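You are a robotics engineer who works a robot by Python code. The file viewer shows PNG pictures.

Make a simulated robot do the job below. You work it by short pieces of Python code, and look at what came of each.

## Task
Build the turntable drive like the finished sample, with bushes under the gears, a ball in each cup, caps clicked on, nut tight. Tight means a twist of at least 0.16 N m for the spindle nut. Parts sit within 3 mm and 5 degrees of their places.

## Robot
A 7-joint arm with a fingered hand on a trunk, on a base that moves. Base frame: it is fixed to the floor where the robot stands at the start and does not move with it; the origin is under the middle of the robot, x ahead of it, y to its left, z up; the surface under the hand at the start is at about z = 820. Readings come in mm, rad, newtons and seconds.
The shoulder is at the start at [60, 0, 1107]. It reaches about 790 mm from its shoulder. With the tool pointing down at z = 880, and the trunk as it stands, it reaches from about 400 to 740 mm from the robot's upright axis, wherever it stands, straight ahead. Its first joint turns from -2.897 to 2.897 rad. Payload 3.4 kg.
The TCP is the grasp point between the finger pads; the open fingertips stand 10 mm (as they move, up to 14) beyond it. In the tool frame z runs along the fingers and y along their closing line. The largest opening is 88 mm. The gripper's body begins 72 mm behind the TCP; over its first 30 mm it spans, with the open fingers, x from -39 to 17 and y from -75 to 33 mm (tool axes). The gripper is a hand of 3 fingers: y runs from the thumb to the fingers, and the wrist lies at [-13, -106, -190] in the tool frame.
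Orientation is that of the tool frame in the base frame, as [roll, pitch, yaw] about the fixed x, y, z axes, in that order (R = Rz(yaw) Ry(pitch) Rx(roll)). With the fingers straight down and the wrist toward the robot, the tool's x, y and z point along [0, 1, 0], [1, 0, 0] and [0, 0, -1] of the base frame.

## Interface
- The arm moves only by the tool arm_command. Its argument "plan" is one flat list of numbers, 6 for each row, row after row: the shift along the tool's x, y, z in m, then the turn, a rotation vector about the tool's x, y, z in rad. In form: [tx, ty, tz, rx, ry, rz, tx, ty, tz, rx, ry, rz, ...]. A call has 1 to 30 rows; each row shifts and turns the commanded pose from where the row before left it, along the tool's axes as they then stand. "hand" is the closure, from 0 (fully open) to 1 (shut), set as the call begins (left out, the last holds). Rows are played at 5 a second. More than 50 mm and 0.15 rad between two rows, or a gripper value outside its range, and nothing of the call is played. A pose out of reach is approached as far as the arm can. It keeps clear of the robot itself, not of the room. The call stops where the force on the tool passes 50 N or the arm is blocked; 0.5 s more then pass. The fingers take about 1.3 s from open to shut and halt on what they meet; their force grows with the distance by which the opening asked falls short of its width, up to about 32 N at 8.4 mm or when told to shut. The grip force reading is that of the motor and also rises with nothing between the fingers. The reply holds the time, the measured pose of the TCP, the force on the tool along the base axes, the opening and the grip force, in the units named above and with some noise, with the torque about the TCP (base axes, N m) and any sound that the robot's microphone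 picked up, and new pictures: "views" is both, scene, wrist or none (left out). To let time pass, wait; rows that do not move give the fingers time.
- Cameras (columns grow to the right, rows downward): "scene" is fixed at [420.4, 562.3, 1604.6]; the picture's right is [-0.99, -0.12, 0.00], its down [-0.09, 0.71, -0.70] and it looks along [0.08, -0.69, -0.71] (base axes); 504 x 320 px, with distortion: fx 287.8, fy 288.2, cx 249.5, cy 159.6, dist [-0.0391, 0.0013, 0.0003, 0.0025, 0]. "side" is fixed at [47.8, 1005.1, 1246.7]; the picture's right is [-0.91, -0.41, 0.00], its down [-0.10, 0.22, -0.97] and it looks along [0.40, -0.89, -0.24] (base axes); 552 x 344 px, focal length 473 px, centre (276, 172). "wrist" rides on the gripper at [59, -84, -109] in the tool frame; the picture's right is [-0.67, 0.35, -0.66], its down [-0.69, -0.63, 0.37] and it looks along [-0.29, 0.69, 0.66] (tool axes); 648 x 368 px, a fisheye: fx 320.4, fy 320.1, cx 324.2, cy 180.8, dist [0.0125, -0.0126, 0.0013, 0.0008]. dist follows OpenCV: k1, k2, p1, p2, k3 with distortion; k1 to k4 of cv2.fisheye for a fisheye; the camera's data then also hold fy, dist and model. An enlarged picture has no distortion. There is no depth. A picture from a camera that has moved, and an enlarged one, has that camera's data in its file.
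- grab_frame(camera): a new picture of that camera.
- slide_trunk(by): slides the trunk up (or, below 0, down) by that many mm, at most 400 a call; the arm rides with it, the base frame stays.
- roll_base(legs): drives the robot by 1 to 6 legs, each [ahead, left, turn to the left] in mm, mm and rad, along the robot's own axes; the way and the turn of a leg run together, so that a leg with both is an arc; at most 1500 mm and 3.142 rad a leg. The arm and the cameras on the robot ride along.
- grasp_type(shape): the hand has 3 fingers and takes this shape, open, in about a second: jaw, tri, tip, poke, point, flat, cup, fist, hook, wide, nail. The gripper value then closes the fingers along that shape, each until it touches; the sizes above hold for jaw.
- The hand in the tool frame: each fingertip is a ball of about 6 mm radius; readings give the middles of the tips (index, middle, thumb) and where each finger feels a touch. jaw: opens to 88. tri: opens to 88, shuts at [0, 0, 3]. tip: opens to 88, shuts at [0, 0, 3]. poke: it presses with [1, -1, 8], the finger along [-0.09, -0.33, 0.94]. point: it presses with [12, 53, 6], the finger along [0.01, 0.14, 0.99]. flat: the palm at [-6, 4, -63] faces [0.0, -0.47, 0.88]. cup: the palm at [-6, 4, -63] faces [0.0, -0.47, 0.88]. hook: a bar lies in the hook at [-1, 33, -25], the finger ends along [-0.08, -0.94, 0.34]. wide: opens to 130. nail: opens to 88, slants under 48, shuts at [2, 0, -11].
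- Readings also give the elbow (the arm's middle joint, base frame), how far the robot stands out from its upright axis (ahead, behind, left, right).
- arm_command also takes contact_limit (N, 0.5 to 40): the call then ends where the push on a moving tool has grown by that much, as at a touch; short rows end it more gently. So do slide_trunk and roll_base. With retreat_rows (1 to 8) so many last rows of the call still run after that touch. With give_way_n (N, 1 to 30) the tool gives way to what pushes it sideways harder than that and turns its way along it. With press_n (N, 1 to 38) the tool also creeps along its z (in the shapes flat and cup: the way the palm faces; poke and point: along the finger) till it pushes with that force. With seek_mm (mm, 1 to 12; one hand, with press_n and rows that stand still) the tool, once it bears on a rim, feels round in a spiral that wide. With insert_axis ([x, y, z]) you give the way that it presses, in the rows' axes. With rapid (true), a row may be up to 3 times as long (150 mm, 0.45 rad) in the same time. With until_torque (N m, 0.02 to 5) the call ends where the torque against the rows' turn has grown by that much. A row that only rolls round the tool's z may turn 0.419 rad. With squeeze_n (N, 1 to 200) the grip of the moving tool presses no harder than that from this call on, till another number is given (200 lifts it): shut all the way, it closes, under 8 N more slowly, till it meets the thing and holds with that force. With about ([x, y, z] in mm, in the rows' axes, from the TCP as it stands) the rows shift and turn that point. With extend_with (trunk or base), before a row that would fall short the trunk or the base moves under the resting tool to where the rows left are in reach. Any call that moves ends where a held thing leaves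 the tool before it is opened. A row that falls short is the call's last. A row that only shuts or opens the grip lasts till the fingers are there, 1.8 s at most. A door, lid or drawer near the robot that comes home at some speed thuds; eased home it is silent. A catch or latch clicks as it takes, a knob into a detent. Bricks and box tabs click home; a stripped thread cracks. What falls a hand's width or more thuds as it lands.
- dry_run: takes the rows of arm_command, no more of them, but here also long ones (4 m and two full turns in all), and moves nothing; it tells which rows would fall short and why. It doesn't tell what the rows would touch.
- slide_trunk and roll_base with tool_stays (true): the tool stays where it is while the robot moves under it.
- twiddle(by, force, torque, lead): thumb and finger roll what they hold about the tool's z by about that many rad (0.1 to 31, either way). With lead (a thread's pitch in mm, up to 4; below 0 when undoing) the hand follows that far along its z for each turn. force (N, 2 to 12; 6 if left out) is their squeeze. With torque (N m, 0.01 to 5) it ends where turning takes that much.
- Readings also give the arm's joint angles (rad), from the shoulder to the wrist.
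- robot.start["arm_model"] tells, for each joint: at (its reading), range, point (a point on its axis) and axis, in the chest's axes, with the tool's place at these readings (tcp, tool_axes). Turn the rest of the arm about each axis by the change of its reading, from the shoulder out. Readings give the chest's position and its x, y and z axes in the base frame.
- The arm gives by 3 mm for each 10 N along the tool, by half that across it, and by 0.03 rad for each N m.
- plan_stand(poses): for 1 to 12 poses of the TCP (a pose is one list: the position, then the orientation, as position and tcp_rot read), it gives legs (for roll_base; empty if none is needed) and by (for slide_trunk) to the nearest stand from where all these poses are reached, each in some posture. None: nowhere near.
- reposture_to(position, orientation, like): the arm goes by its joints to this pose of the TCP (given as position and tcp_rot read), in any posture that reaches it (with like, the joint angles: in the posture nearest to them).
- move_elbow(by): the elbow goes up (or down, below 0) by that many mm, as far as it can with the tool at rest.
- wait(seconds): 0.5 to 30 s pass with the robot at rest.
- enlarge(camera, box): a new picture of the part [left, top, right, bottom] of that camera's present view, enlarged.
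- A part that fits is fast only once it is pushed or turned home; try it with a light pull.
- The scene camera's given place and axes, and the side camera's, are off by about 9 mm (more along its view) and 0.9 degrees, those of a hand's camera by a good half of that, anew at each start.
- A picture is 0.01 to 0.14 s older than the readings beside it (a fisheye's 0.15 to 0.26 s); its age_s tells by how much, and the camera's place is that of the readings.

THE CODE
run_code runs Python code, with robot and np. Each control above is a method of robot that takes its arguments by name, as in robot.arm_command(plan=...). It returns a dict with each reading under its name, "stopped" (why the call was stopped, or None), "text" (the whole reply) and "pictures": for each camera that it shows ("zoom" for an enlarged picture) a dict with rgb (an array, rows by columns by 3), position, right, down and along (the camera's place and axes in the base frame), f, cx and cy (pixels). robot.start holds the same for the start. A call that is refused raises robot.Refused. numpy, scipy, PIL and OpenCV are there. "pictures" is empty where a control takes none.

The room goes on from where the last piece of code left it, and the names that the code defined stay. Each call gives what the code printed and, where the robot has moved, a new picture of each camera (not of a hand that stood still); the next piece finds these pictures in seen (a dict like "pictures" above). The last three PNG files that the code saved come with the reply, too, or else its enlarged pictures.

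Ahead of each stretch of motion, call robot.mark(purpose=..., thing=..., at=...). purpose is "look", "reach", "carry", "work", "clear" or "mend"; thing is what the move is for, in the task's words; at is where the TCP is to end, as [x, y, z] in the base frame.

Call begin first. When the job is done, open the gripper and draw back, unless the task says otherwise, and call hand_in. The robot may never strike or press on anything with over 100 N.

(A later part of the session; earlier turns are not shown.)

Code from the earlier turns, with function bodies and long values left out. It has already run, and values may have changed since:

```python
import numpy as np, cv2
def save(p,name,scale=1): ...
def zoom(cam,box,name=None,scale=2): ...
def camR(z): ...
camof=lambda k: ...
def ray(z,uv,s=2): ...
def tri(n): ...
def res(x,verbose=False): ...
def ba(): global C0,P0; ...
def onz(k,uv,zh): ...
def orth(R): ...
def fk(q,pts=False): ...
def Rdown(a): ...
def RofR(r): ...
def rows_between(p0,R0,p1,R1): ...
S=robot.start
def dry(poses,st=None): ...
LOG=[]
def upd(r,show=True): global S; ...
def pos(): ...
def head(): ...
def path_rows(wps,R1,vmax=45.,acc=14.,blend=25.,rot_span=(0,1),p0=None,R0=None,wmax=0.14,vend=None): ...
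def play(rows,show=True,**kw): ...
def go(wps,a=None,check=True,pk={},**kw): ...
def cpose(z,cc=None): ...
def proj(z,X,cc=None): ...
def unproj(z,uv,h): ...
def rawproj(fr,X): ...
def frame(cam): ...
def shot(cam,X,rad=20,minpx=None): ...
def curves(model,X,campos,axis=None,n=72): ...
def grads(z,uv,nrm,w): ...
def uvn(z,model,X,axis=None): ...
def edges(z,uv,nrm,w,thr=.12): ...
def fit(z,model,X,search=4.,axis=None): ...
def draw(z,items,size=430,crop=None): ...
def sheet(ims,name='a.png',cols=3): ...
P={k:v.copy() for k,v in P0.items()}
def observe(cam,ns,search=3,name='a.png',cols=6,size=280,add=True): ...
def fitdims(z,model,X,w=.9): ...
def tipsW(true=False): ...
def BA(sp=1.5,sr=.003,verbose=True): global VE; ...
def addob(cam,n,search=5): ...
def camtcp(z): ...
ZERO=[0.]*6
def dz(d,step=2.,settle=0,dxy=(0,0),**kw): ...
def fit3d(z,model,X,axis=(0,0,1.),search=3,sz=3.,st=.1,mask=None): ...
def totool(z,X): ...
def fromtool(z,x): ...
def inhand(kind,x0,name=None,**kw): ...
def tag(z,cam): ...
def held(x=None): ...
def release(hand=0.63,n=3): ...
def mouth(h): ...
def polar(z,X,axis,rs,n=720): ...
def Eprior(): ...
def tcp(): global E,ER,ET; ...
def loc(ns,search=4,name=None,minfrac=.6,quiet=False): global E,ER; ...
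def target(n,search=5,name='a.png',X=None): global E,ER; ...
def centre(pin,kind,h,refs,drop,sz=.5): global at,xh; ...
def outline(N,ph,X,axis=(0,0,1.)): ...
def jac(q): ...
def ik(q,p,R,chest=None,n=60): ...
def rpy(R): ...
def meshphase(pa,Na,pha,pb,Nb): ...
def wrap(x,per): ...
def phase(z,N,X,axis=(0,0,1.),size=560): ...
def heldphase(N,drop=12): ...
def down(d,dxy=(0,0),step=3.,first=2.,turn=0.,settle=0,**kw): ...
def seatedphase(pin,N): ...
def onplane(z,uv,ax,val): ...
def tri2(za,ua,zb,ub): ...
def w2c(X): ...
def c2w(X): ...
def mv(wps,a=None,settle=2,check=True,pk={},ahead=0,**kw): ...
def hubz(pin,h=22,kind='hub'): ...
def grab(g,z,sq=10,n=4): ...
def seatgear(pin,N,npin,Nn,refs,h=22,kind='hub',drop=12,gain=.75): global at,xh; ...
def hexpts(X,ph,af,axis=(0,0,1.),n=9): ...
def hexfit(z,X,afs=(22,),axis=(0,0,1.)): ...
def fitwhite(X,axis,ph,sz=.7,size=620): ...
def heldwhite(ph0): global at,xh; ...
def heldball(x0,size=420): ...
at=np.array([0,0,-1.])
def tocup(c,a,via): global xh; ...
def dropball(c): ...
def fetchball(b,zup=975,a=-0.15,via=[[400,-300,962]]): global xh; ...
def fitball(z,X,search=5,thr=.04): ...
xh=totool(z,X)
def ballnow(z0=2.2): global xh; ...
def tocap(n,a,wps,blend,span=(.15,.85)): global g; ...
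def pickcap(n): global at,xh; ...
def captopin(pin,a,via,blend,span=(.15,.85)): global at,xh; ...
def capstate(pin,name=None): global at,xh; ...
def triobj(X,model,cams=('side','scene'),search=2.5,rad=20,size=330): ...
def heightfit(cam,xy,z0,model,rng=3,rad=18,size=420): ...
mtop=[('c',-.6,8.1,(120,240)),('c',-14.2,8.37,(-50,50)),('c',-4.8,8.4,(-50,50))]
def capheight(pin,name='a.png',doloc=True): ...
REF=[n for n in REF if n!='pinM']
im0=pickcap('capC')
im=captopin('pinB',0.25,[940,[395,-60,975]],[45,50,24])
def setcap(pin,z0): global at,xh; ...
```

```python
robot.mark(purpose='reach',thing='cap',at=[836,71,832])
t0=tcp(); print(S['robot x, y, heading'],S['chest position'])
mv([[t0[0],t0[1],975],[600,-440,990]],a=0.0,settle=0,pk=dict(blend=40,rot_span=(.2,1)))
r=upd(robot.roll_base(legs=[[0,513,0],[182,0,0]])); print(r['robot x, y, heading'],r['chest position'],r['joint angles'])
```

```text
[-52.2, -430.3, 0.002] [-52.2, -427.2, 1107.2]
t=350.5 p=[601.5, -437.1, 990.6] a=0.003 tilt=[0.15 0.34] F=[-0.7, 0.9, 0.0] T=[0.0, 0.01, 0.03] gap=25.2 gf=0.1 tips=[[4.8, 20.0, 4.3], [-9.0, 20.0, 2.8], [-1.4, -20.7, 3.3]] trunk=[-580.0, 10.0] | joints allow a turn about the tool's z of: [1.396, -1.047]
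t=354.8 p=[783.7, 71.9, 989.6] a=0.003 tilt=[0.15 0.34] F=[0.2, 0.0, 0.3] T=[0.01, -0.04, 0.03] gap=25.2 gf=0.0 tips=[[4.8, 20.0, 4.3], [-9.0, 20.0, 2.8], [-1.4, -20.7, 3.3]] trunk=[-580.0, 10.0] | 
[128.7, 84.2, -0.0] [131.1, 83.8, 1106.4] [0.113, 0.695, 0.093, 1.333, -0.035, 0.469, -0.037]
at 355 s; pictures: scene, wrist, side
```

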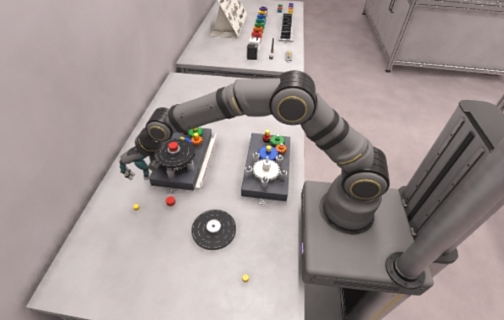

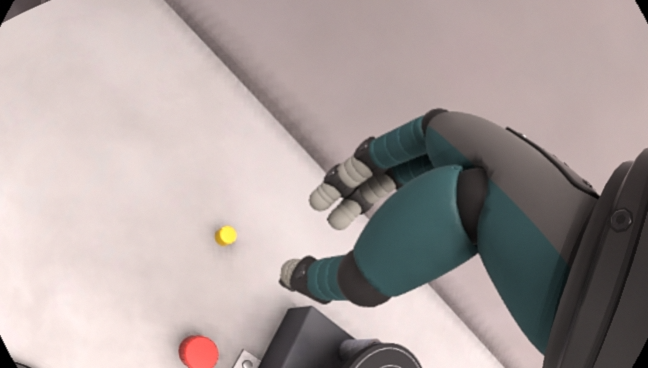

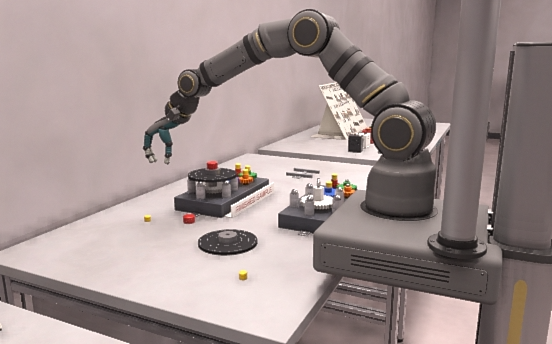

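```python
print(REF)
for c in ['scene','side','wrist']:
    fr=frame(c); cv2.imwrite(c+'.png',cv2.resize(fr['rgb'][:,:,::-1],None,fx=2,fy=2,interpolation=cv2.INTER_CUBIC))
```

```text
['spin', 'pinO', 'pinG', 'c1', 'c2', 'c3', 'c4']
at 355 s; pictures: scene.png, side.png, wrist.png
```

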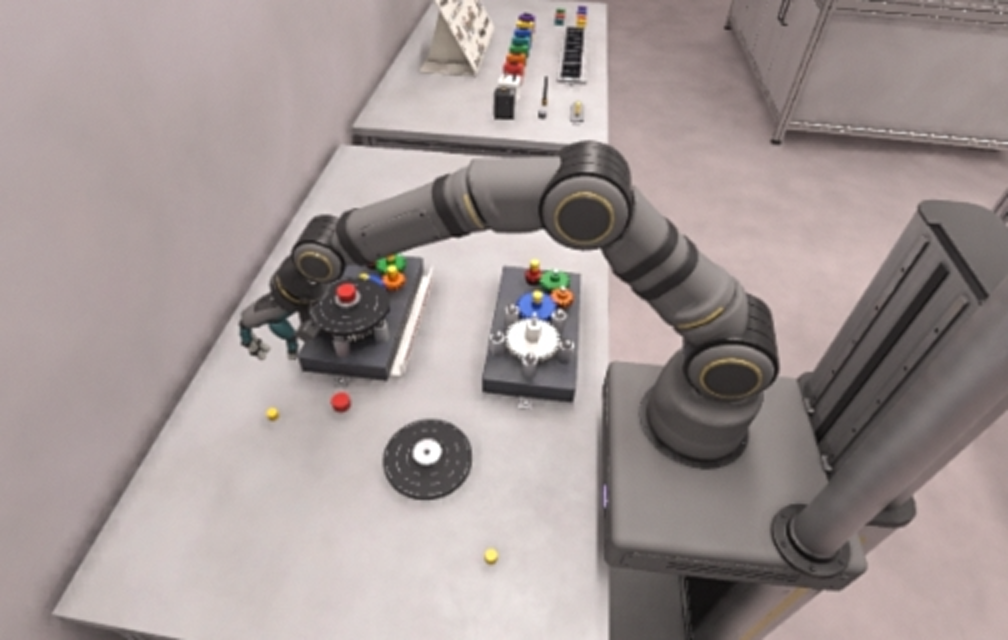

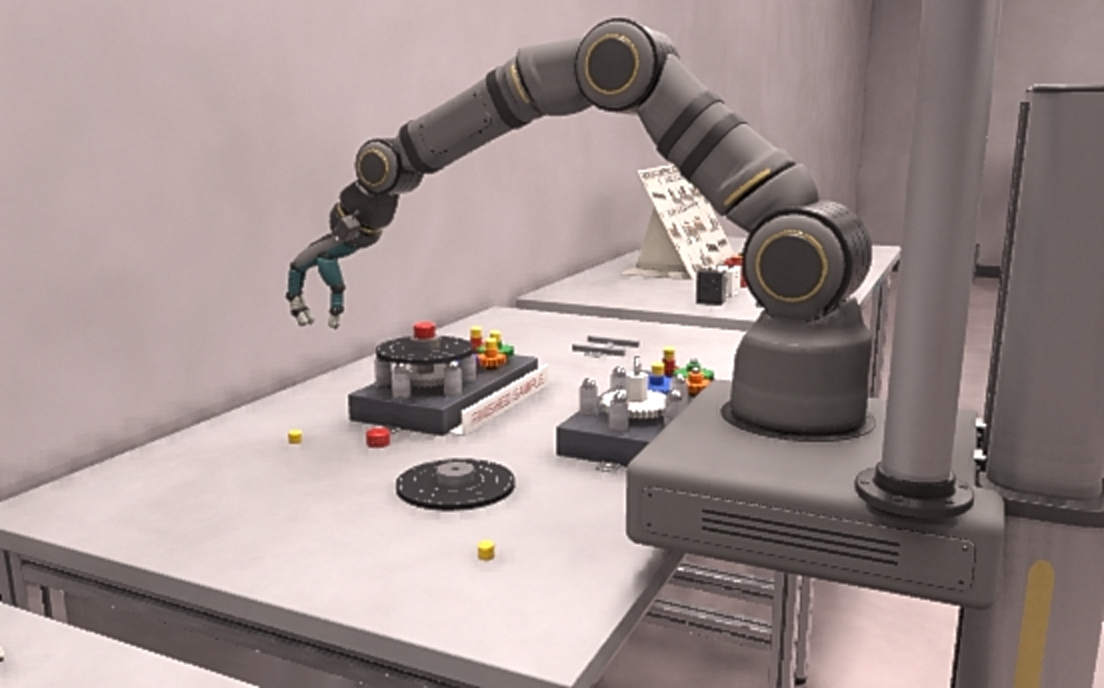

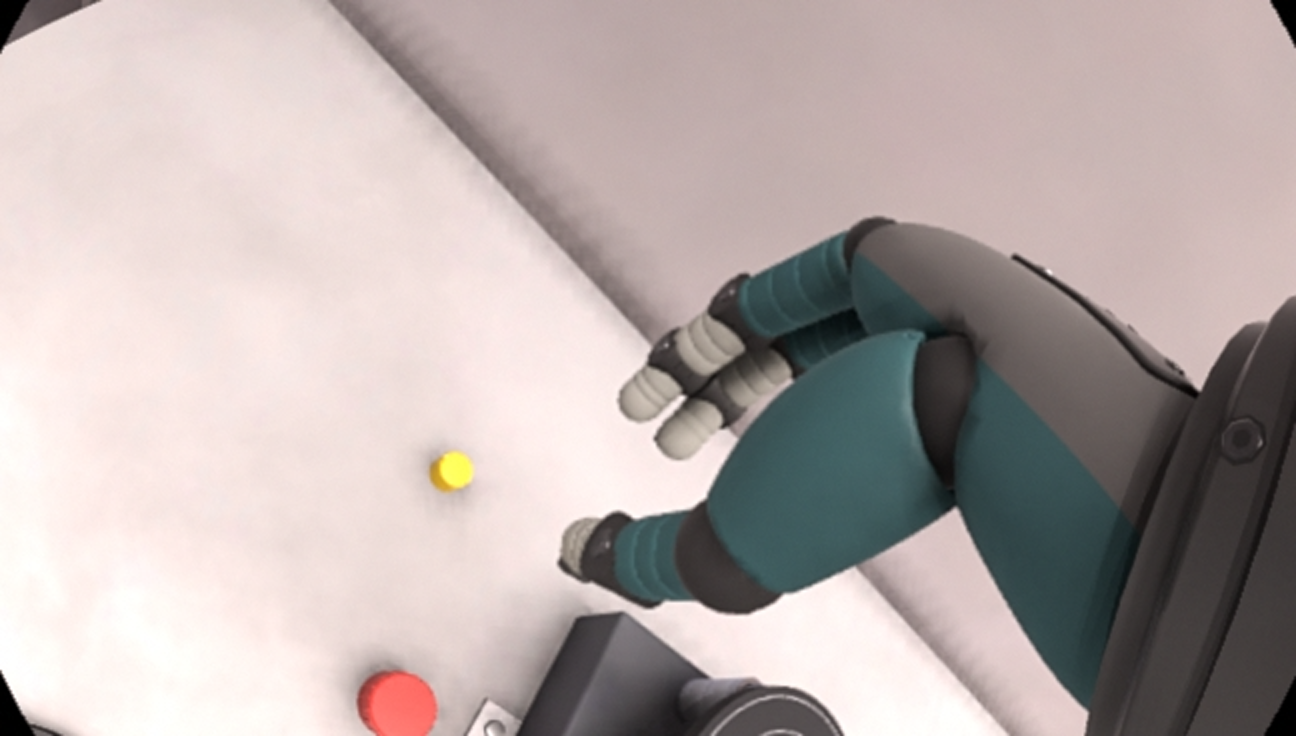

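```python
n='capB'; a=0.
robot.mark(purpose='reach',thing='cap',at=[float(P[n][0]),float(P[n][1]),832])
g=P[n]-Rdown(a)@np.array([-.8,0.3,0])
mv([[g[0],g[1],925],[g[0],g[1],859]],a=a,pk=dict(blend=40),ahead=29,hand=0.66)
X=target(n,name='a.png'); print(tcp()-g,S['joint angles'])
```

```text
t=356.7 p=[834.4, 71.0, 859.8] a=0.001 tilt=[-0.15 -0.34] F=[0.2, 0.0, -0.1] T=[-0.01, -0.05, -0.02] gap=25.3 gf=0.1 tips=[[4.8, 20.0, 4.3], [-9.0, 20.0, 2.8], [-1.4, -20.7, 3.3]] trunk=[-580.0, 10.0] | mean force: [0.17, -0.01, 0.08] ; joints allow a turn about the tool's z of: [0.873, -0.524]
capB E [0.33 0.61 2.51] frac 0.77 rms 0.023 reading-true [ 0.85 -1.22 -2.58]
[-1.88  0.46 28.66] [0.077, 1.162, 0.066, 0.941, -0.051, 0.396, -0.035]
at 357 s; pictures: scene, wrist, side, a.png
```

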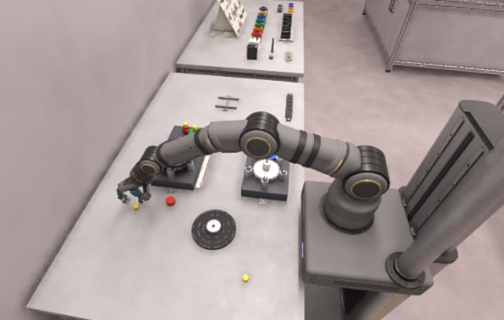

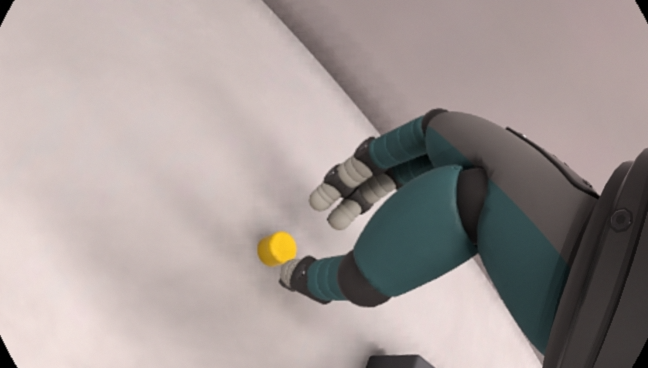

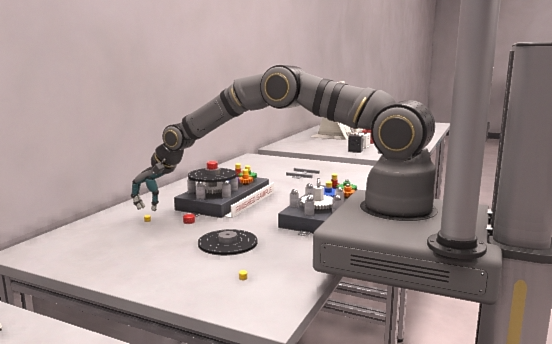

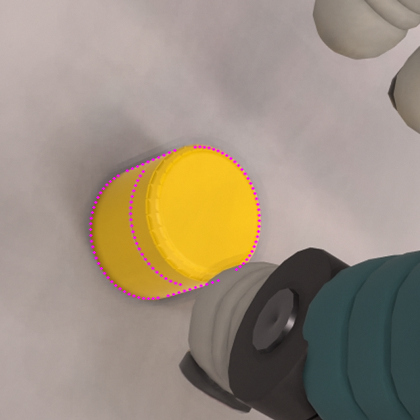

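```python
def pickcap(n,z=832.5):
    global xh,at
    grab(g,z,sq=8,n=5); xh,at,im0=inhand('cap',[-1,0.5,-2.7],sz=.4)
    assert S['grip_force']>4 and S['finger_gap']>4 and -4.2<xh[0]<2.5
    return im0
im0=pickcap('capB'); sheet([im0],'a.png',1)
```

```text
t=358.1 p=[837.6, 71.1, 829.4] a=0.000 tilt=[-0.15  0.23] F=[0.4, 0.1, 2.4] T=[0.01, -0.02, 0.02] gap=25.5 gf=0.0 tips=[[4.8, 20.0, 4.3], [-9.0, 20.0, 2.8], [-1.4, -20.7, 3.3]] trunk=[-580.0, 10.0] | touch: [[8.9, 22.5, 9.9], -, [1.6, -25.1, 9.2]] ; joints allow a turn about the tool's z of: [0.873, -0.524]
t=359.5 p=[837.3, 71.2, 829.7] a=0.002 tilt=[0.15 0.29] F=[0.6, 0.6, 2.3] T=[0.02, -0.04, 0.0] gap=6.1 gf=8.4 tips=[[4.7, 9.9, 3.9], [-9.9, 8.4, 2.3], [0.3, -11.9, 2.9]] trunk=[-580.0, 10.0] | mean force: [0.56, 0.07, 2.25] ; touch: [[5.1, 7.2, 5.1], [-6.1, 6.0, 2.9], [-0.9, -7.5, 2.1]] ; joints allow a turn about the tool's z of: [0.873, -0.524]
in hand [-0.8   0.51 -3.11] tilt(deg, tool x,y) [1.28 0.94] frac 0.58 rms 0.023
at 360 s; pictures: scene, wrist, side, a.png
```

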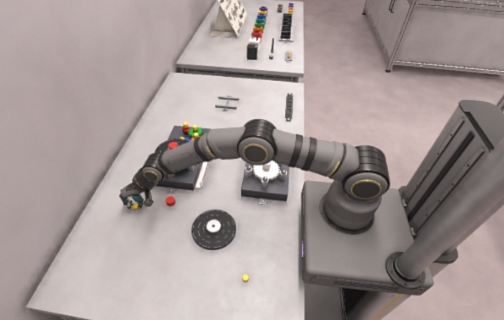

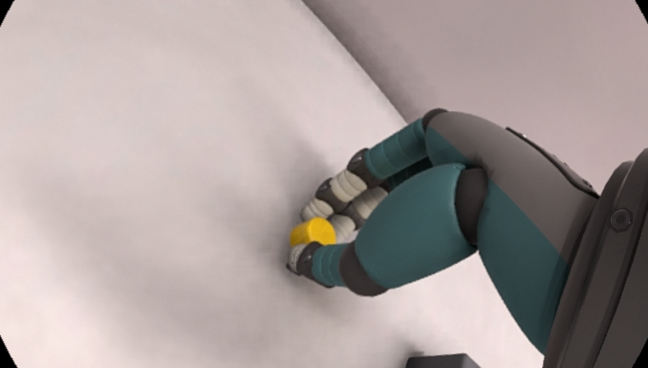

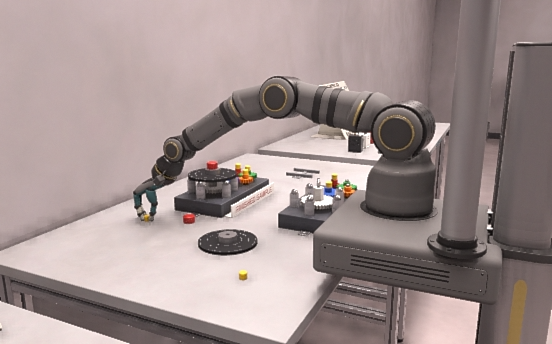

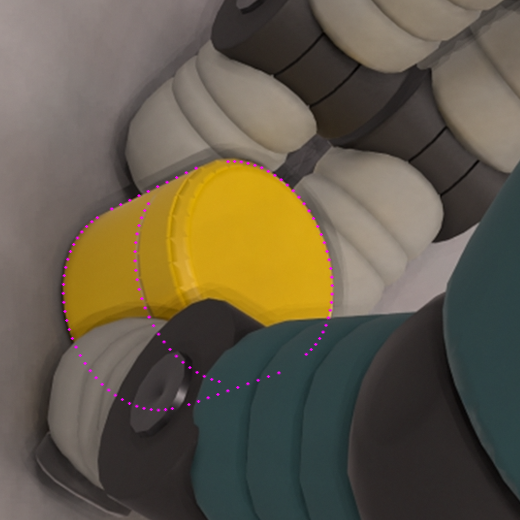

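```python
xh[2]=-4.0
for a_ in (-.2,0,.15,.3):
    R1=Rdown(a_); gg=P['pinO']
    rows=path_rows([[837,71,960],[gg[0],gg[1],960],[gg[0],gg[1],900]],R1,p0=tcp(),blend=[70,30],rot_span=(.15,.85),acc=10)
    print(a_,len(rows),robot.dry_run(plan=[float(v) for r in rows[:30] for v in r])['text'][:300])
```

```text
-0.2 20 every row is in reach
fingertips at the last pose, as now bent (base frame): [[387.0, -210.0, 896.0], [383.0, -225.0, 897.0], [365.0, -211.0, 897.0]]
0 20 every row is in reach
fingertips at the last pose, as now bent (base frame): [[387.0, -208.0, 896.0], [386.0, -223.0, 897.0], [365.0, -213.0, 897.0]]
0.15 20 every row is in reach
fingertips at the last pose, as now bent (base frame): [[386.0, -206.0, 896.0], [387.0, -221.0, 897.0], [365.0, -215.0, 897.0]]
0.3 20 every row is in reach
fingertips at the last pose, as now bent (base frame): [[385.0, -205.0, 896.0], [388.0, -220.0, 897.0], [365.0, -216.0, 897.0]]
at 360 s; pictures: scene, wrist, side
```

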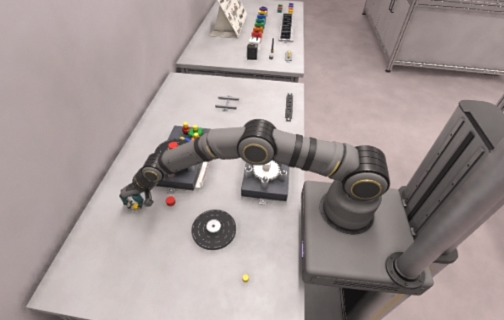

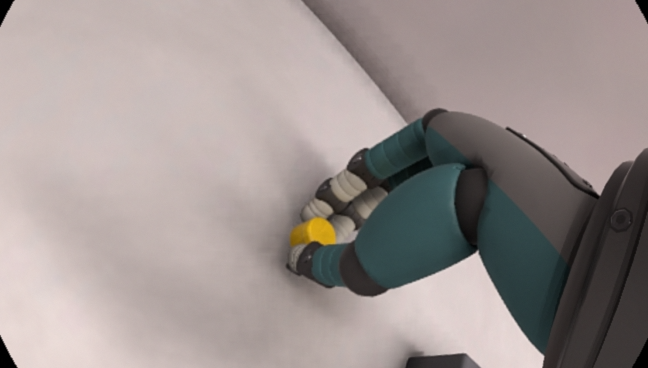

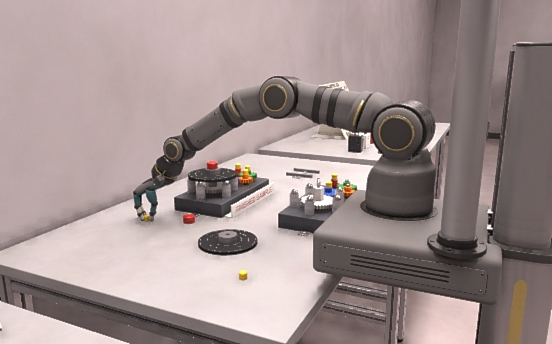

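```python
im=captopin('pinO',0.1,[965,[450,-170,965]],blend=[80,50,25,15])
sheet([im],'b.png',1)
```

```text
t=364.5 p=[374.5, -212.5, 921.3] a=0.100 tilt=[-0.14 -0.07] F=[0.7, 0.3, 0.4] T=[-0.03, 0.01, -0.01] gap=6.3 gf=8.3 tips=[[4.7, 9.9, 3.9], [-9.9, 8.4, 2.3], [0.3, -11.9, 2.9]] trunk=[-580.0, 10.0] | mean force: [0.06, 0.21, -0.02] ; touch: [[3.1, 7.1, 2.4], [-8.6, 5.9, 3.1], [0.0, -7.8, 2.1]] ; joints allow a turn about the tool's z of: [6.283, -2.793]
E [-0.07 -0.82  0.17] rot [-0.02 -0.06 -0.  ] sd [0.15 0.1  0.2 ] {'spin': [-0.4, -0.3], 'c1': [0.2, -0.4], 'c2': [-0.3, 0.1], 'c3': [0.8, 0.0], 'c4': [0.0, 0.5]} reading-true [ 0.54  0.12 -0.33]
in hand [-1.67  1.28 -3.71] tilt(deg, tool x,y) [2.11 1.56] frac 0.67 rms 0.021
mouth - pin [-2.39 -0.16 11.76] [2.257, 0.588, 1.028, 2.175, 0.271, 0.557, -1.663]
at 364 s; pictures: scene, wrist, side, a.png, b.png
```

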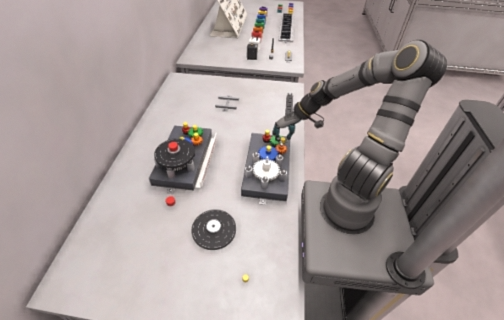

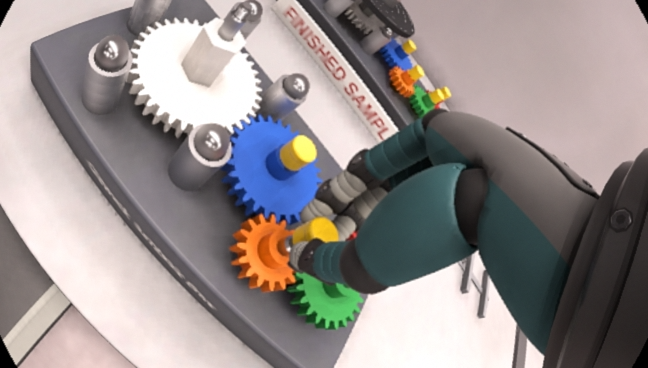

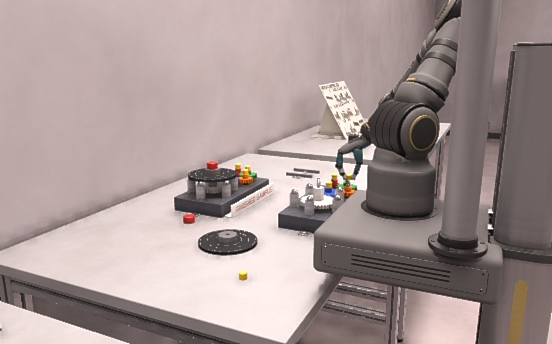

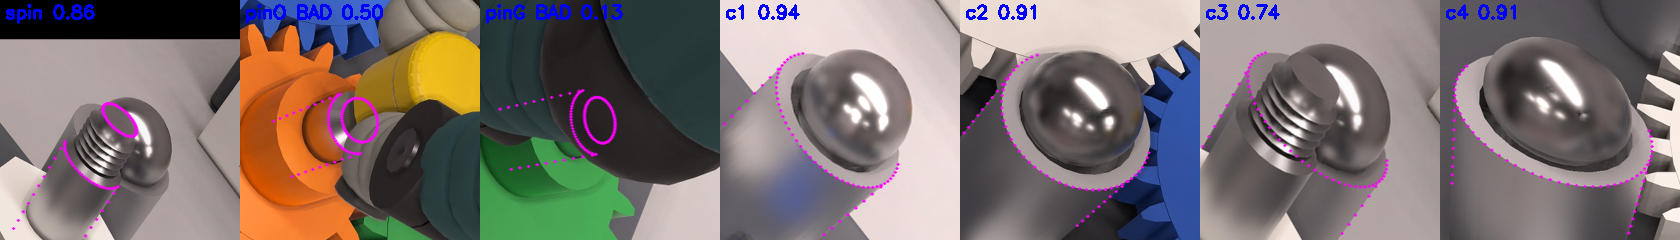

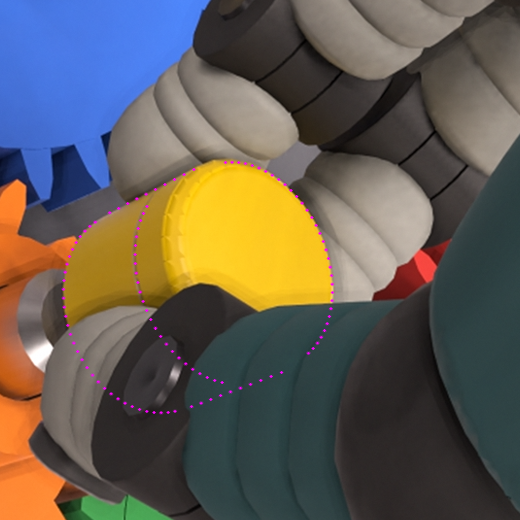

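```python
REF=['spin','pinG','c1','c2','c3','c4']
setcap('pinO',-4.1)
```

```text
in hand [-1.31  0.83 -4.05] tilt(deg, tool x,y) [3.42 0.68] frac 0.59 rms 0.024
t=365.8 p=[378.0, -211.9, 913.8] a=0.100 tilt=[-0.14 -0.07] F=[-0.5, -0.2, -0.4] T=[-0.01, -0.04, -0.01] gap=6.3 gf=7.7 tips=[[4.7, 9.9, 3.9], [-9.9, 8.4, 2.3], [0.3, -11.9, 2.9]] trunk=[-580.0, 10.0] | mean force: [0.2, 0.25, 0.2] ; touch: [[3.4, 7.0, 2.7], [-7.8, 6.1, 2.1], [-0.2, -8.1, 2.7]] ; joints allow a turn about the tool's z of: [6.283, -2.793]
in hand [-1.37  0.86 -3.98] tilt(deg, tool x,y) [3.25 0.28] frac 0.65 rms 0.027
mouth - pin [1.12 0.4  5.48]
t=368.4 p=[377.9, -211.8, 902.7] a=0.100 tilt=[-0.03 -0.06] F=[0.4, 0.0, 2.0] T=[-0.05, -0.02, 0.01] gap=6.3 gf=7.8 tips=[[4.9, 9.0, 4.0], [-9.9, 8.4, 2.3], [-1.0, -11.8, 2.9]] trunk=[-580.0, 10.0] | touch: [[3.5, 6.9, 4.1], [-7.2, 6.6, 2.8], [-0.5, -8.2, 2.2]] ; joints allow a turn about the tool's z of: [6.283, -2.793] ; stopped in row 9: the force on the tool changed by as much as was asked; the commanded pose now lies on the row's line, as far along as the tool got
STOPPED stopped in row 9: the force on the tool changed by as much as was asked; the commanded pose now lies on the row's line, as far along as the tool got
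top 906.3980544363939
t=370.1 p=[376.7, -211.8, 902.9] a=0.100 tilt=[-0.03 -0.06] F=[-0.4, 0.7, 0.8] T=[0.02, -0.03, -0.02] gap=29.1 gf=0.1 tips=[[5.8, 20.2, 3.4], [-9.5, 19.2, 2.5], [0.1, -22.1, 2.3]] trunk=[-580.0, 10.0] | mean force: [-0.11, -0.13, 0.71] ; joints allow a turn about the tool's z of: [6.283, -2.793] ; heard: snap
pinO cap top [np.float64(907.4), np.float64(907.5), np.float64(907.6)]
at 370 s; pictures: scene, wrist, side, c.png
```

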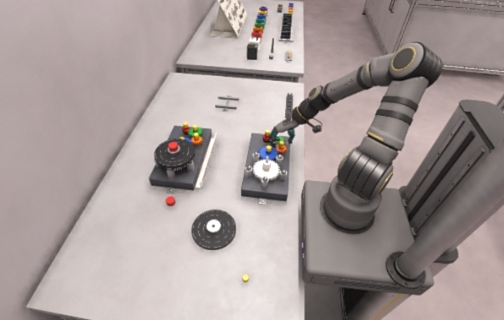

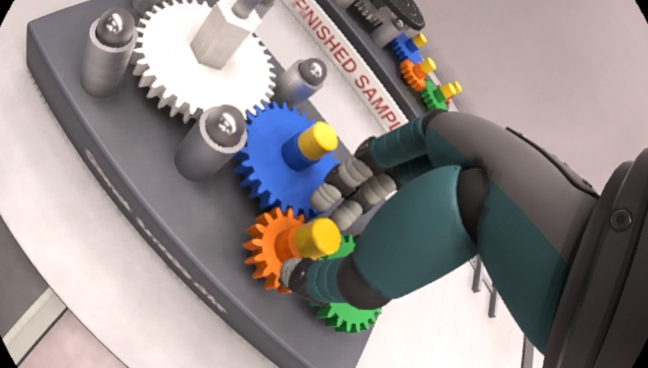

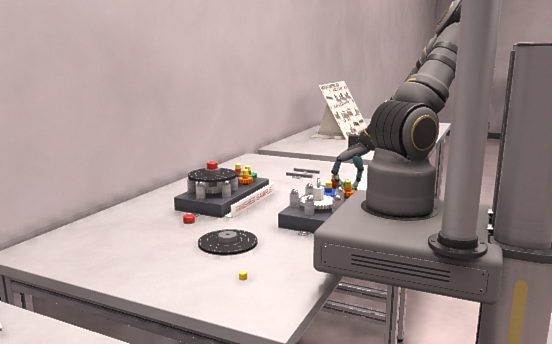

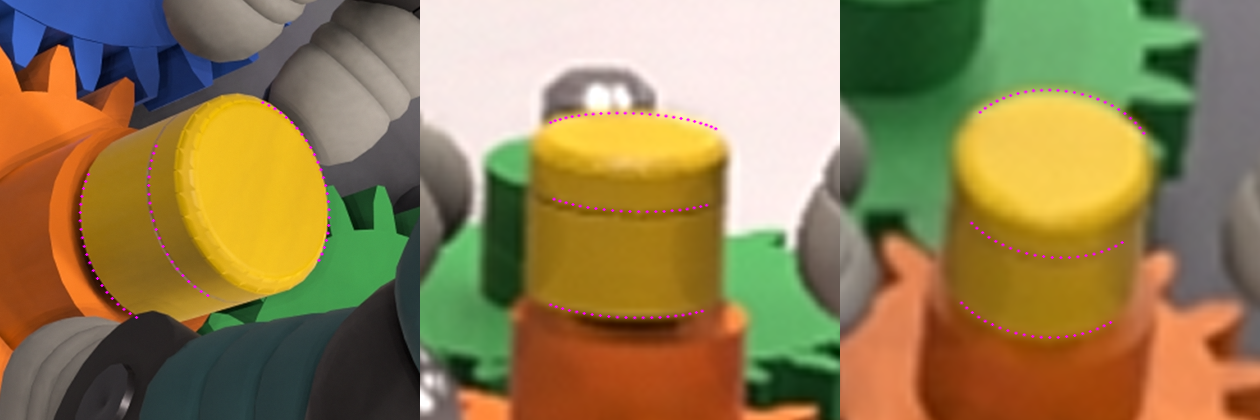

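```python
for l in LOG:
    if 'heard' in l['text']:
        print(l['t'],l['position'],l['wrist_force'],[x for x in l['text'].split('\n') if 'heard' in x])
print()
for l in LOG[-32:]:
    print(l['t'],l['position'],l['wrist_force'],l['finger_gap'],l['grip_force'],l['stopped'])
print(LOG[-1]['text'])
```

```text
264.9 [345.2, -631.0, 872.2] [-0.7, -0.4, 0.2] ['heard: thud, thud, thud, thud']
370.1 [376.7, -211.8, 902.9] [-0.4, 0.7, 0.8] ['heard: snap']

295.2 [75.6, -919.4, 410.1] [-0.3, -1.2, -0.1] 10.2 6.4 None
300.6 [74.7, -920.7, 808.9] [-0.5, 0.1, 0.0] 9.7 5.8 None
303.0 [74.9, -919.8, 959.0] [-0.1, -0.6, -0.2] 9.7 5.9 None
309.6 [382.8, -148.1, 924.9] [0.4, -0.3, -0.7] 10.8 5.9 None
311.4 [382.0, -149.5, 906.0] [-0.4, -0.1, -0.5] 10.8 5.4 None
313.2 [381.9, -149.6, 906.2] [0.6, -0.2, -0.5] 29.2 0.1 None
315.9 [606.5, -311.9, 858.6] [-0.2, -0.1, -0.4] 29.2 0.0 None
317.2 [604.7, -315.8, 830.7] [-0.7, -0.3, 0.4] 29.2 0.1 None
318.9 [604.7, -315.7, 830.5] [-0.3, -0.5, -0.2] 10.6 5.8 None
322.2 [434.6, -269.0, 921.2] [-0.5, 0.0, -0.4] 8.7 5.4 None
323.3 [435.4, -269.0, 912.4] [0.4, 0.1, 0.0] 8.7 5.6 None
325.9 [435.2, -268.5, 904.0] [-0.2, -0.7, 2.2] 8.3 7.7 stopped in row 9: the force on the tool changed by as much as was asked; the commanded pose now lies on the row's line, as far along as the tool got
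326.5 [434.8, -268.2, 903.7] [-0.1, -0.2, 1.6] 7.7 15.4 None
328.8 [434.0, -268.7, 900.6] [-3.7, 1.0, 14.8] 5.9 22.0 None
329.7 [434.8, -268.4, 900.4] [-3.1, 3.4, 3.9] 6.4 21.7 None
331.7 [435.3, -268.7, 901.7] [-0.3, -0.2, 0.0] 29.3 0.1 None
334.8 [372.7, 53.2, 859.4] [0.5, 0.5, 0.4] 30.8 0.2 None
336.1 [375.4, 54.4, 830.9] [-0.4, -0.8, 3.8] 30.7 0.1 None
337.7 [375.2, 54.4, 830.9] [-0.8, -0.9, 4.3] 9.6 8.2 None
341.3 [423.6, -182.8, 920.6] [-0.1, -0.8, -0.7] 9.0 7.5 None
342.3 [422.8, -182.5, 911.3] [-0.1, 0.5, 0.0] 8.6 8.0 None
344.9 [422.6, -183.4, 902.8] [0.8, -0.2, 2.1] 8.2 7.8 stopped in row 9: the force on the tool changed by as much as was asked; the commanded pose now lies on the row's line, as far along as the tool got
346.8 [422.5, -182.2, 901.5] [-0.5, -0.2, 0.4] 25.2 0.0 None
350.5 [601.5, -437.1, 990.6] [-0.7, 0.9, 0.0] 25.2 0.1 None
354.8 [783.7, 71.9, 989.6] [0.2, 0.0, 0.3] 25.2 0.0 None
356.7 [834.4, 71.0, 859.8] [0.2, 0.0, -0.1] 25.3 0.1 None
358.1 [837.6, 71.1, 829.4] [0.4, 0.1, 2.4] 25.5 0.0 None
359.5 [837.3, 71.2, 829.7] [0.6, 0.6, 2.3] 6.1 8.4 None
364.5 [374.5, -212.5, 921.3] [0.7, 0.3, 0.4] 6.3 8.3 None
365.8 [378.0, -211.9, 913.8] [-0.5, -0.2, -0.4] 6.3 7.7 None
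368.4 [377.9, -211.8, 902.7] [0.4, 0.0, 2.0] 6.3 7.8 stopped in row 9: the force on the tool changed by as much as was asked; the commanded pose now lies on the row's line, as far along as the tool got
370.1 [376.7, -211.8, 902.9] [-0.4, 0.7, 0.8] 29.1 0.1 None
t: 370.1
position: [376.7, -211.8, 902.9]
tcp_rot: [-3.141, 0.001, 1.671]
wrist_force: [-0.4, 0.7, 0.8]
mean force: [-0.11, -0.13, 0.71]
torque: [0.02, -0.03, -0.02]
finger_gap: 29.1
grip_force: 0.1
shape: jaw
fingertips: [[5.8, 20.2, 3.4], [-9.5, 19.2, 2.5], [0.1, -22.1, 2.3]]
joint angles: [2.208, 0.649, 0.976, 2.171, 0.243, 0.503, -1.672]
elbow: [112.5, -72.4, 1302.3]
joints allow a turn about the tool's z of: [6.283, -2.793]
trunk travel left (down, up): [-580.0, 10.0]
robot x, y, heading: [128.6, 84.1, -0.0]
stands out: [299.0, 265.0, 252.0, 361.0]
chest position: [131.0, 81.9, 1106.8]
chest axes: [[1.0, -0.0017, 0.0009], [0.0017, 1.0, 0.0001], [-0.0009, -0.0001, 1.0]]
heard: snap
at 370 s; pictures: none, as the robot has not moved
```

```python
ims=[]
def crop(cam,X,rad,size=400):
    cv=(lambda X:w2c(X)) if cam=='wrist' else (lambda X:np.array(X,float))
    z=shot(cam,cv(X),rad+6)
    if z is None: return np.zeros((size,size,3),np.uint8)
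    return draw(z,[],size=size,crop=(cv(X),rad))
loc(REF,minfrac=.65)
Sp={'G':P['ScapG'],'M':P['ScapM'],'O':P['ScapO'],'B':P['ScapO']+P['pinB']-P['pinO']}
for cam in('wrist','side'):
    for k in 'OMGB': ims.append(crop(cam,np.r_[Sp[k][:2],895],18))
for k in('pinO','pinM','pinB'): ims.append(crop('side',np.r_[P[k][:2],895],18))
ims.append(crop('wrist',np.r_[P['pinB'][:2],895],18))
sheet(ims,'a.png',4)
for p in('pinO','pinB','pinM'): capheight(p,None,doloc=False)
```

```text
E [-1.22  0.15  0.74] rot [-0.01 -0.01  0.  ] sd [0.15 0.1  0.19] {'c1': [0.2, -0.1], 'c2': [-0.2, 0.0], 'c4': [-0.0, 0.1]} reading-true [-0.43  0.72  1.04]
pinO cap top [np.float64(907.4), np.float64(907.5), np.float64(907.6)]
pinB cap top [np.float64(907.0), np.float64(907.4), np.float64(908.0)]
pinM cap top [np.float64(903.9), np.float64(907.5), np.float64(907.6)]
at 370 s; pictures: a.png
```

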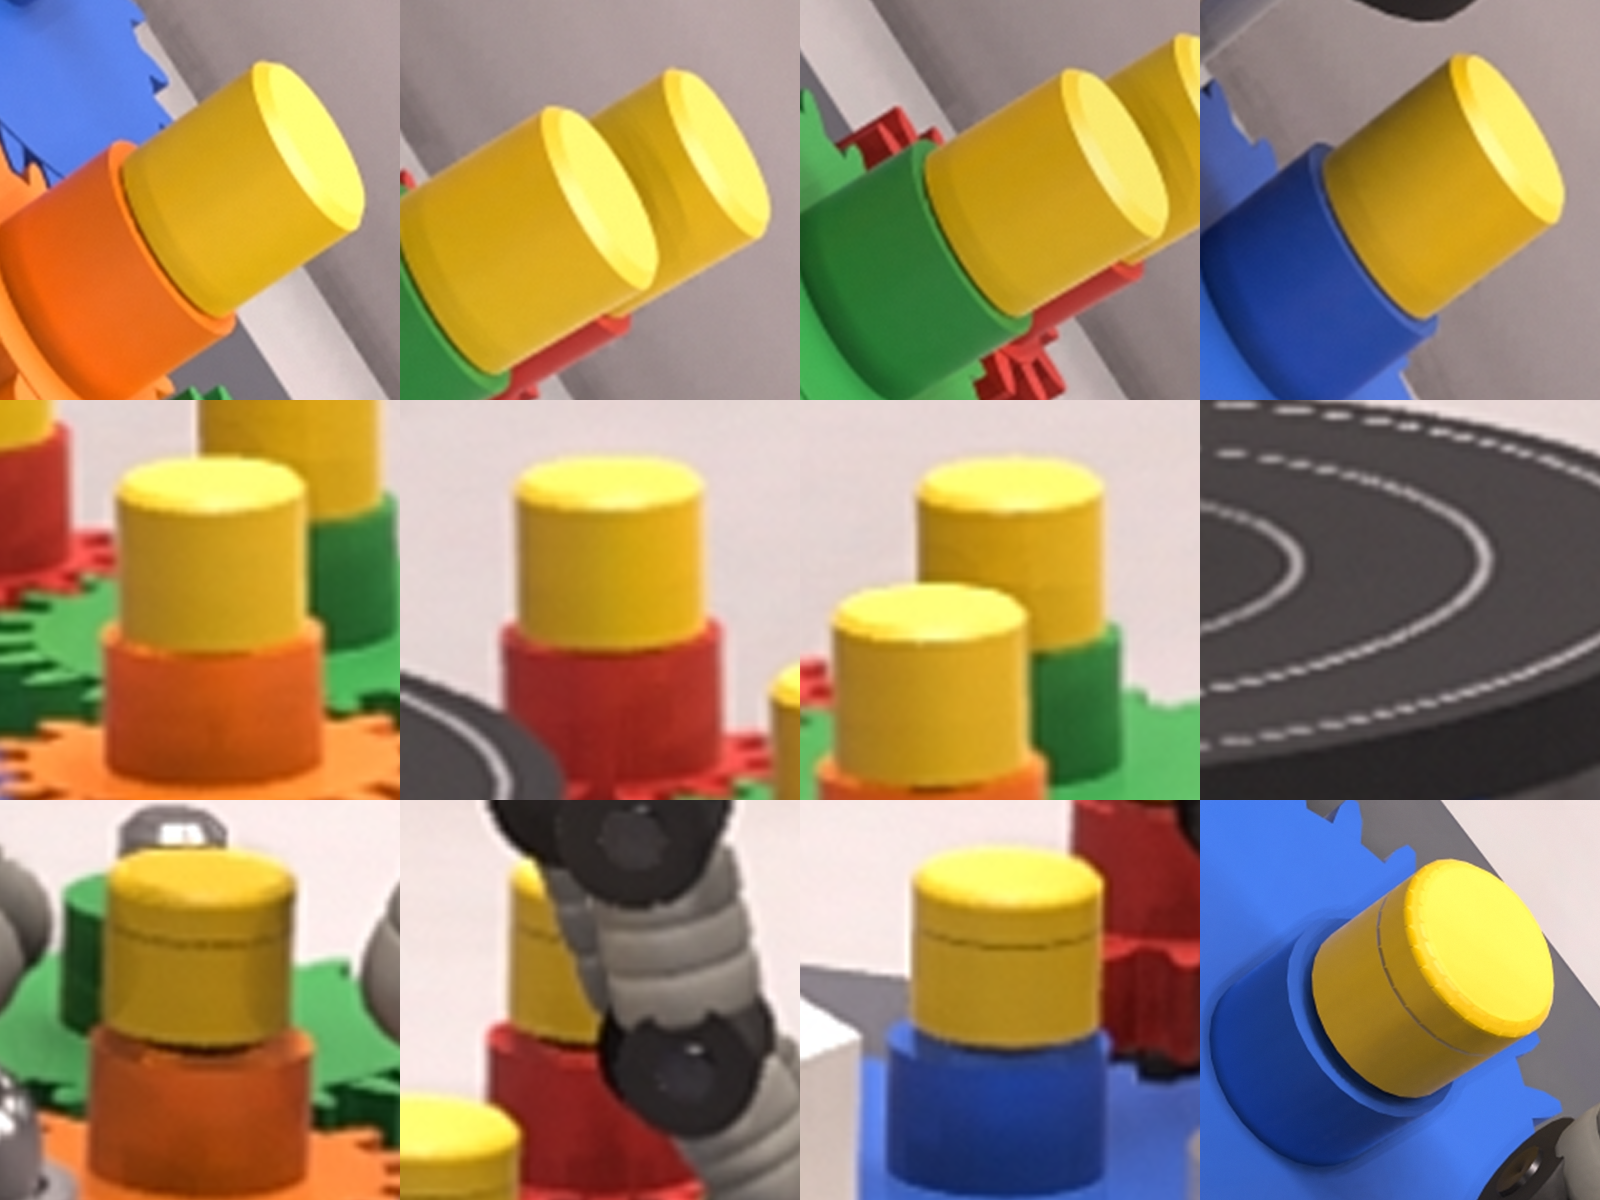

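```python
print('cap in tool',RofR(S).T@(np.r_[P['pinO'][:2],907.3]-tcp()))
robot.mark(purpose='work',thing='cap',at=[float(P['pinO'][0]),float(P['pinO'][1]),906])
play([ZERO]*4,hand=1.0,squeeze_n=9)
dz(3.5,step=.9,contact_limit=4)
r=upd(robot.wait(seconds=.5))
capheight('pinO','c.png')
```

```text
cap in tool [-2.07  0.1  -5.44]
t=371.8 p=[376.7, -211.5, 902.4] a=0.100 tilt=[-0.03 -0.06] F=[-0.3, 1.3, -1.4] T=[0.03, 0.0, 0.06] gap=11.8 gf=9.5 tips=[[4.9, 9.8, 3.3], [-10.2, 9.8, 3.2], [0.3, -12.4, 2.3]] trunk=[-580.0, 10.0] | mean force: [0.11, 0.17, 0.08] ; touch: [[2.9, 6.2, 3.6], [-6.9, 5.6, 3.4], [-0.2, -7.7, 1.7]] ; joints allow a turn about the tool's z of: [6.283, -2.793]
t=373.2 p=[376.9, -211.3, 902.8] a=0.100 tilt=[-0.03 -0.06] F=[1.0, 0.9, -0.1] T=[0.01, -0.03, 0.05] gap=11.5 gf=9.1 tips=[[4.9, 9.8, 3.3], [-9.8, 9.6, 3.6], [0.0, -13.2, 2.1]] trunk=[-580.0, 10.0] | touch: [[3.0, 5.8, 2.6], [-6.6, 6.0, 2.5], [-0.3, -8.3, 2.5]] ; joints allow a turn about the tool's z of: [6.283, -2.793] ; stopped in row 4: the force on the tool changed by as much as was asked; the commanded pose now lies on the row's line, as far along as the tool got
STOPPED stopped in row 4: the force on the tool changed by as much as was asked; the commanded pose now lies on the row's line, as far along as the tool got
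t=373.7 p=[376.9, -211.3, 902.8] a=0.100 tilt=[-0.03 -0.06] F=[-0.5, 0.6, -0.7] T=[0.02, 0.04, 0.01] gap=11.5 gf=8.8 tips=[[4.9, 9.8, 3.3], [-9.8, 9.6, 3.6], [-0.7, -12.1, 2.4]] trunk=[-580.0, 10.0] | mean force: [-0.36, 0.5, 0.16] ; touch: [[3.1, 5.6, 2.9], [-6.4, 5.6, 3.0], [0.1, -7.8, 1.5]]
pinO cap top [np.float64(907.4), np.float64(907.5), np.float64(907.6)]
at 374 s; pictures: scene, wrist, side, c.png
```

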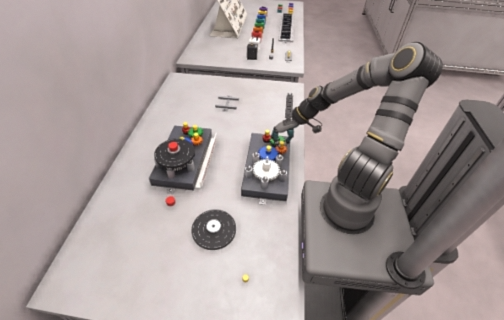

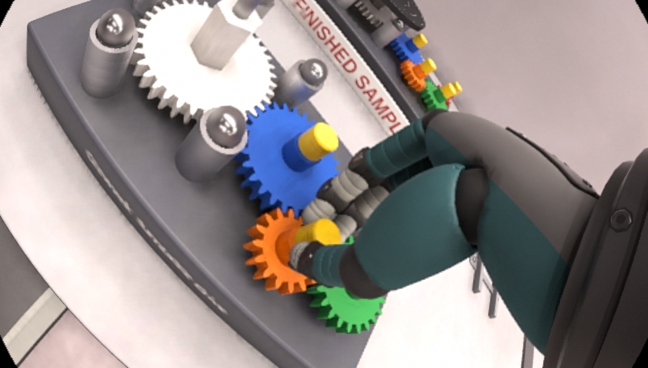

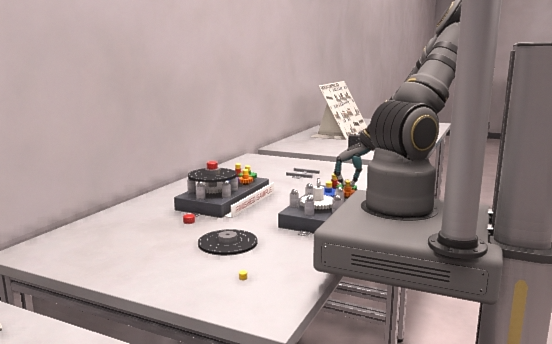

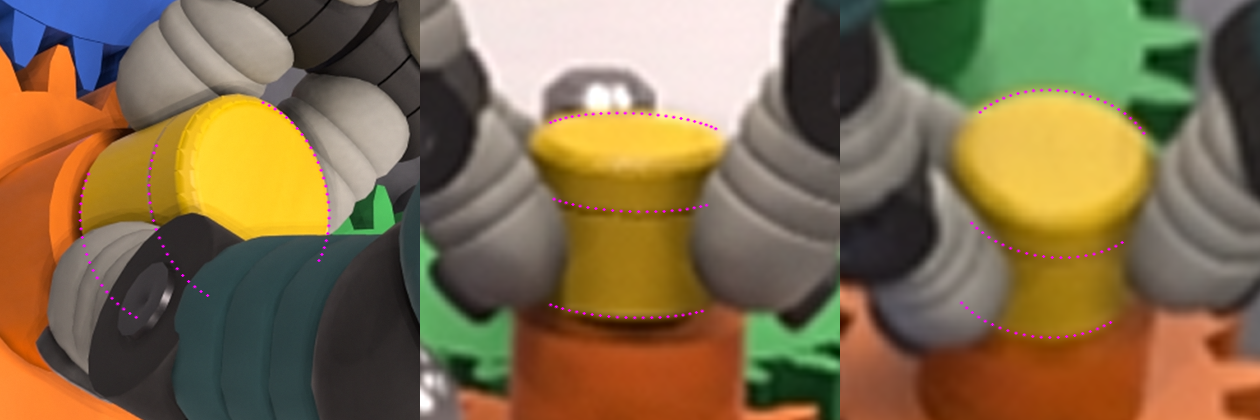

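```python
for l in LOG:
    if l['t'] in (325.9,344.9):
        R=RofR(l); print(l['t'],np.arctan2(R[1,1],R[0,1]),l['joint angles'],l['robot x, y, heading'])
print(robot.grab_frame(camera='side')['text'])
t0=tcp()
for pin,a_ in(('pinB',0.1),('pinB',0.),('pinM',0.1),('pinM',-.3)):
    gg=P[pin]; rows=path_rows([[t0[0],t0[1],932],[gg[0],gg[1],932],[gg[0],gg[1],903]],Rdown(a_),p0=t0,blend=12,acc=8)
    print(pin,a_,len(rows),robot.dry_run(plan=[float(v) for r in rows[:30] for v in r])['text'][:200])
```

```text
325.9 0.2962068585128527 [-0.435, 0.445, -0.106, 2.089, -0.304, -0.038, 0.365] [-52.2, -430.3, 0.002]
344.9 0.25116693210998625 [-0.942, 0.555, -0.41, 1.96, -0.417, 0.07, 0.808] [-52.2, -430.3, 0.002]
taken
pinB 0.1 7 every row is in reach
fingertips at the last pose, as now bent (base frame): [[432.0, -179.0, 901.0], [433.0, -194.0, 901.0], [411.0, -186.0, 902.0]]
pinB 0.0 7 every row is in reach
fingertips at the last pose, as now bent (base frame): [[432.0, -180.0, 901.0], [432.0, -195.0, 901.0], [411.0, -185.0, 902.0]]
pinM 0.1 8 every row is in reach
fingertips at the last pose, as now bent (base frame): [[442.0, -266.0, 901.0], [443.0, -281.0, 901.0], [421.0, -273.0, 902.0]]
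pinM -0.3 8 every row is in reach
fingertips at the last pose, as now bent (base frame): [[443.0, -270.0, 901.0], [439.0, -284.0, 901.0], [422.0, -268.0, 902.0]]
at 374 s; pictures: scene, wrist, side
```

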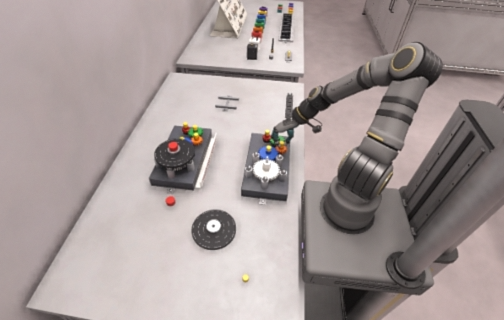

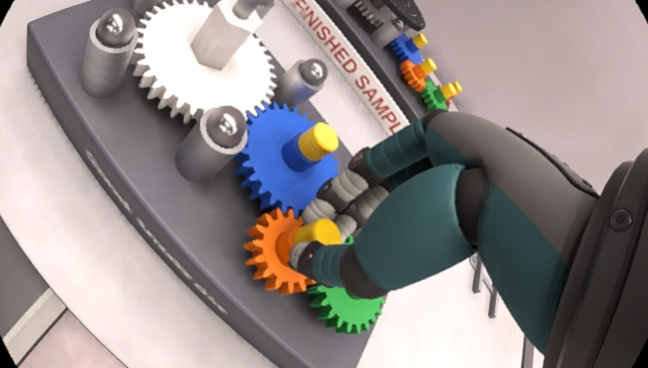

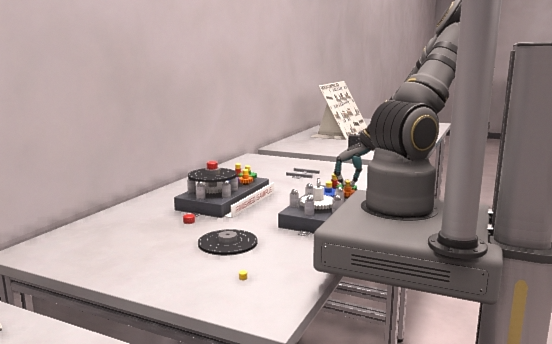

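```python
def overcap(pin,a):
    global g
    robot.mark(purpose='reach',thing='cap',at=[float(P[pin][0]),float(P[pin][1]),904])
    g=P[pin]-Rdown(a)@np.array([-1.2,0.5,0]); t0=tcp()
    mv([[t0[0],t0[1],936],[g[0],g[1],936],[g[0],g[1],921]],a=a,pk=dict(blend=12,acc=8),ahead=18)
    loc(REF,minfrac=.65); print('tcp-g',tcp()-g)
robot.mark(purpose='clear',thing='cap',at=[float(P['pinO'][0]),float(P['pinO'][1]),936])
release(0.67)
overcap('pinB',0.1)
```

```text
t=375.5 p=[377.0, -211.3, 903.3] a=0.100 tilt=[-0.03 -0.06] F=[-0.4, -0.6, -0.5] T=[-0.01, -0.01, 0.02] gap=28.1 gf=0.0 tips=[[5.3, 20.2, 3.4], [-10.8, 20.3, 2.8], [0.3, -21.2, 2.6]] trunk=[-580.0, 10.0] | mean force: [0.01, 0.05, -0.41] ; joints allow a turn about the tool's z of: [6.283, -2.793]
t=377.7 p=[421.7, -184.5, 920.7] a=0.100 tilt=[-0.03 -0.06] F=[0.1, 0.5, -0.1] T=[0.0, 0.0, -0.02] gap=28.1 gf=0.0 tips=[[5.3, 20.2, 3.4], [-10.8, 20.3, 2.8], [0.3, -21.2, 2.6]] trunk=[-580.0, 10.0] | mean force: [0.16, 0.45, -0.23] ; joints allow a turn about the tool's z of: [6.283, -2.967]
E [-0.15 -0.29  0.17] rot [0.01 0.   0.03] sd [0.09 0.06 0.14] {'spin': [0.2, 0.1], 'c1': [-0.2, -0.0], 'c2': [0.1, -0.0], 'c3': [-0.2, -0.2], 'c4': [-0.0, 0.1]} reading-true [-0.14 -0.72 -0.07]
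tcp-g [-0.56 -1.08 21.42]
at 378 s; pictures: scene, wrist, side, 1276_zoom.png, 1277_zoom.png, 1278_zoom.png
```

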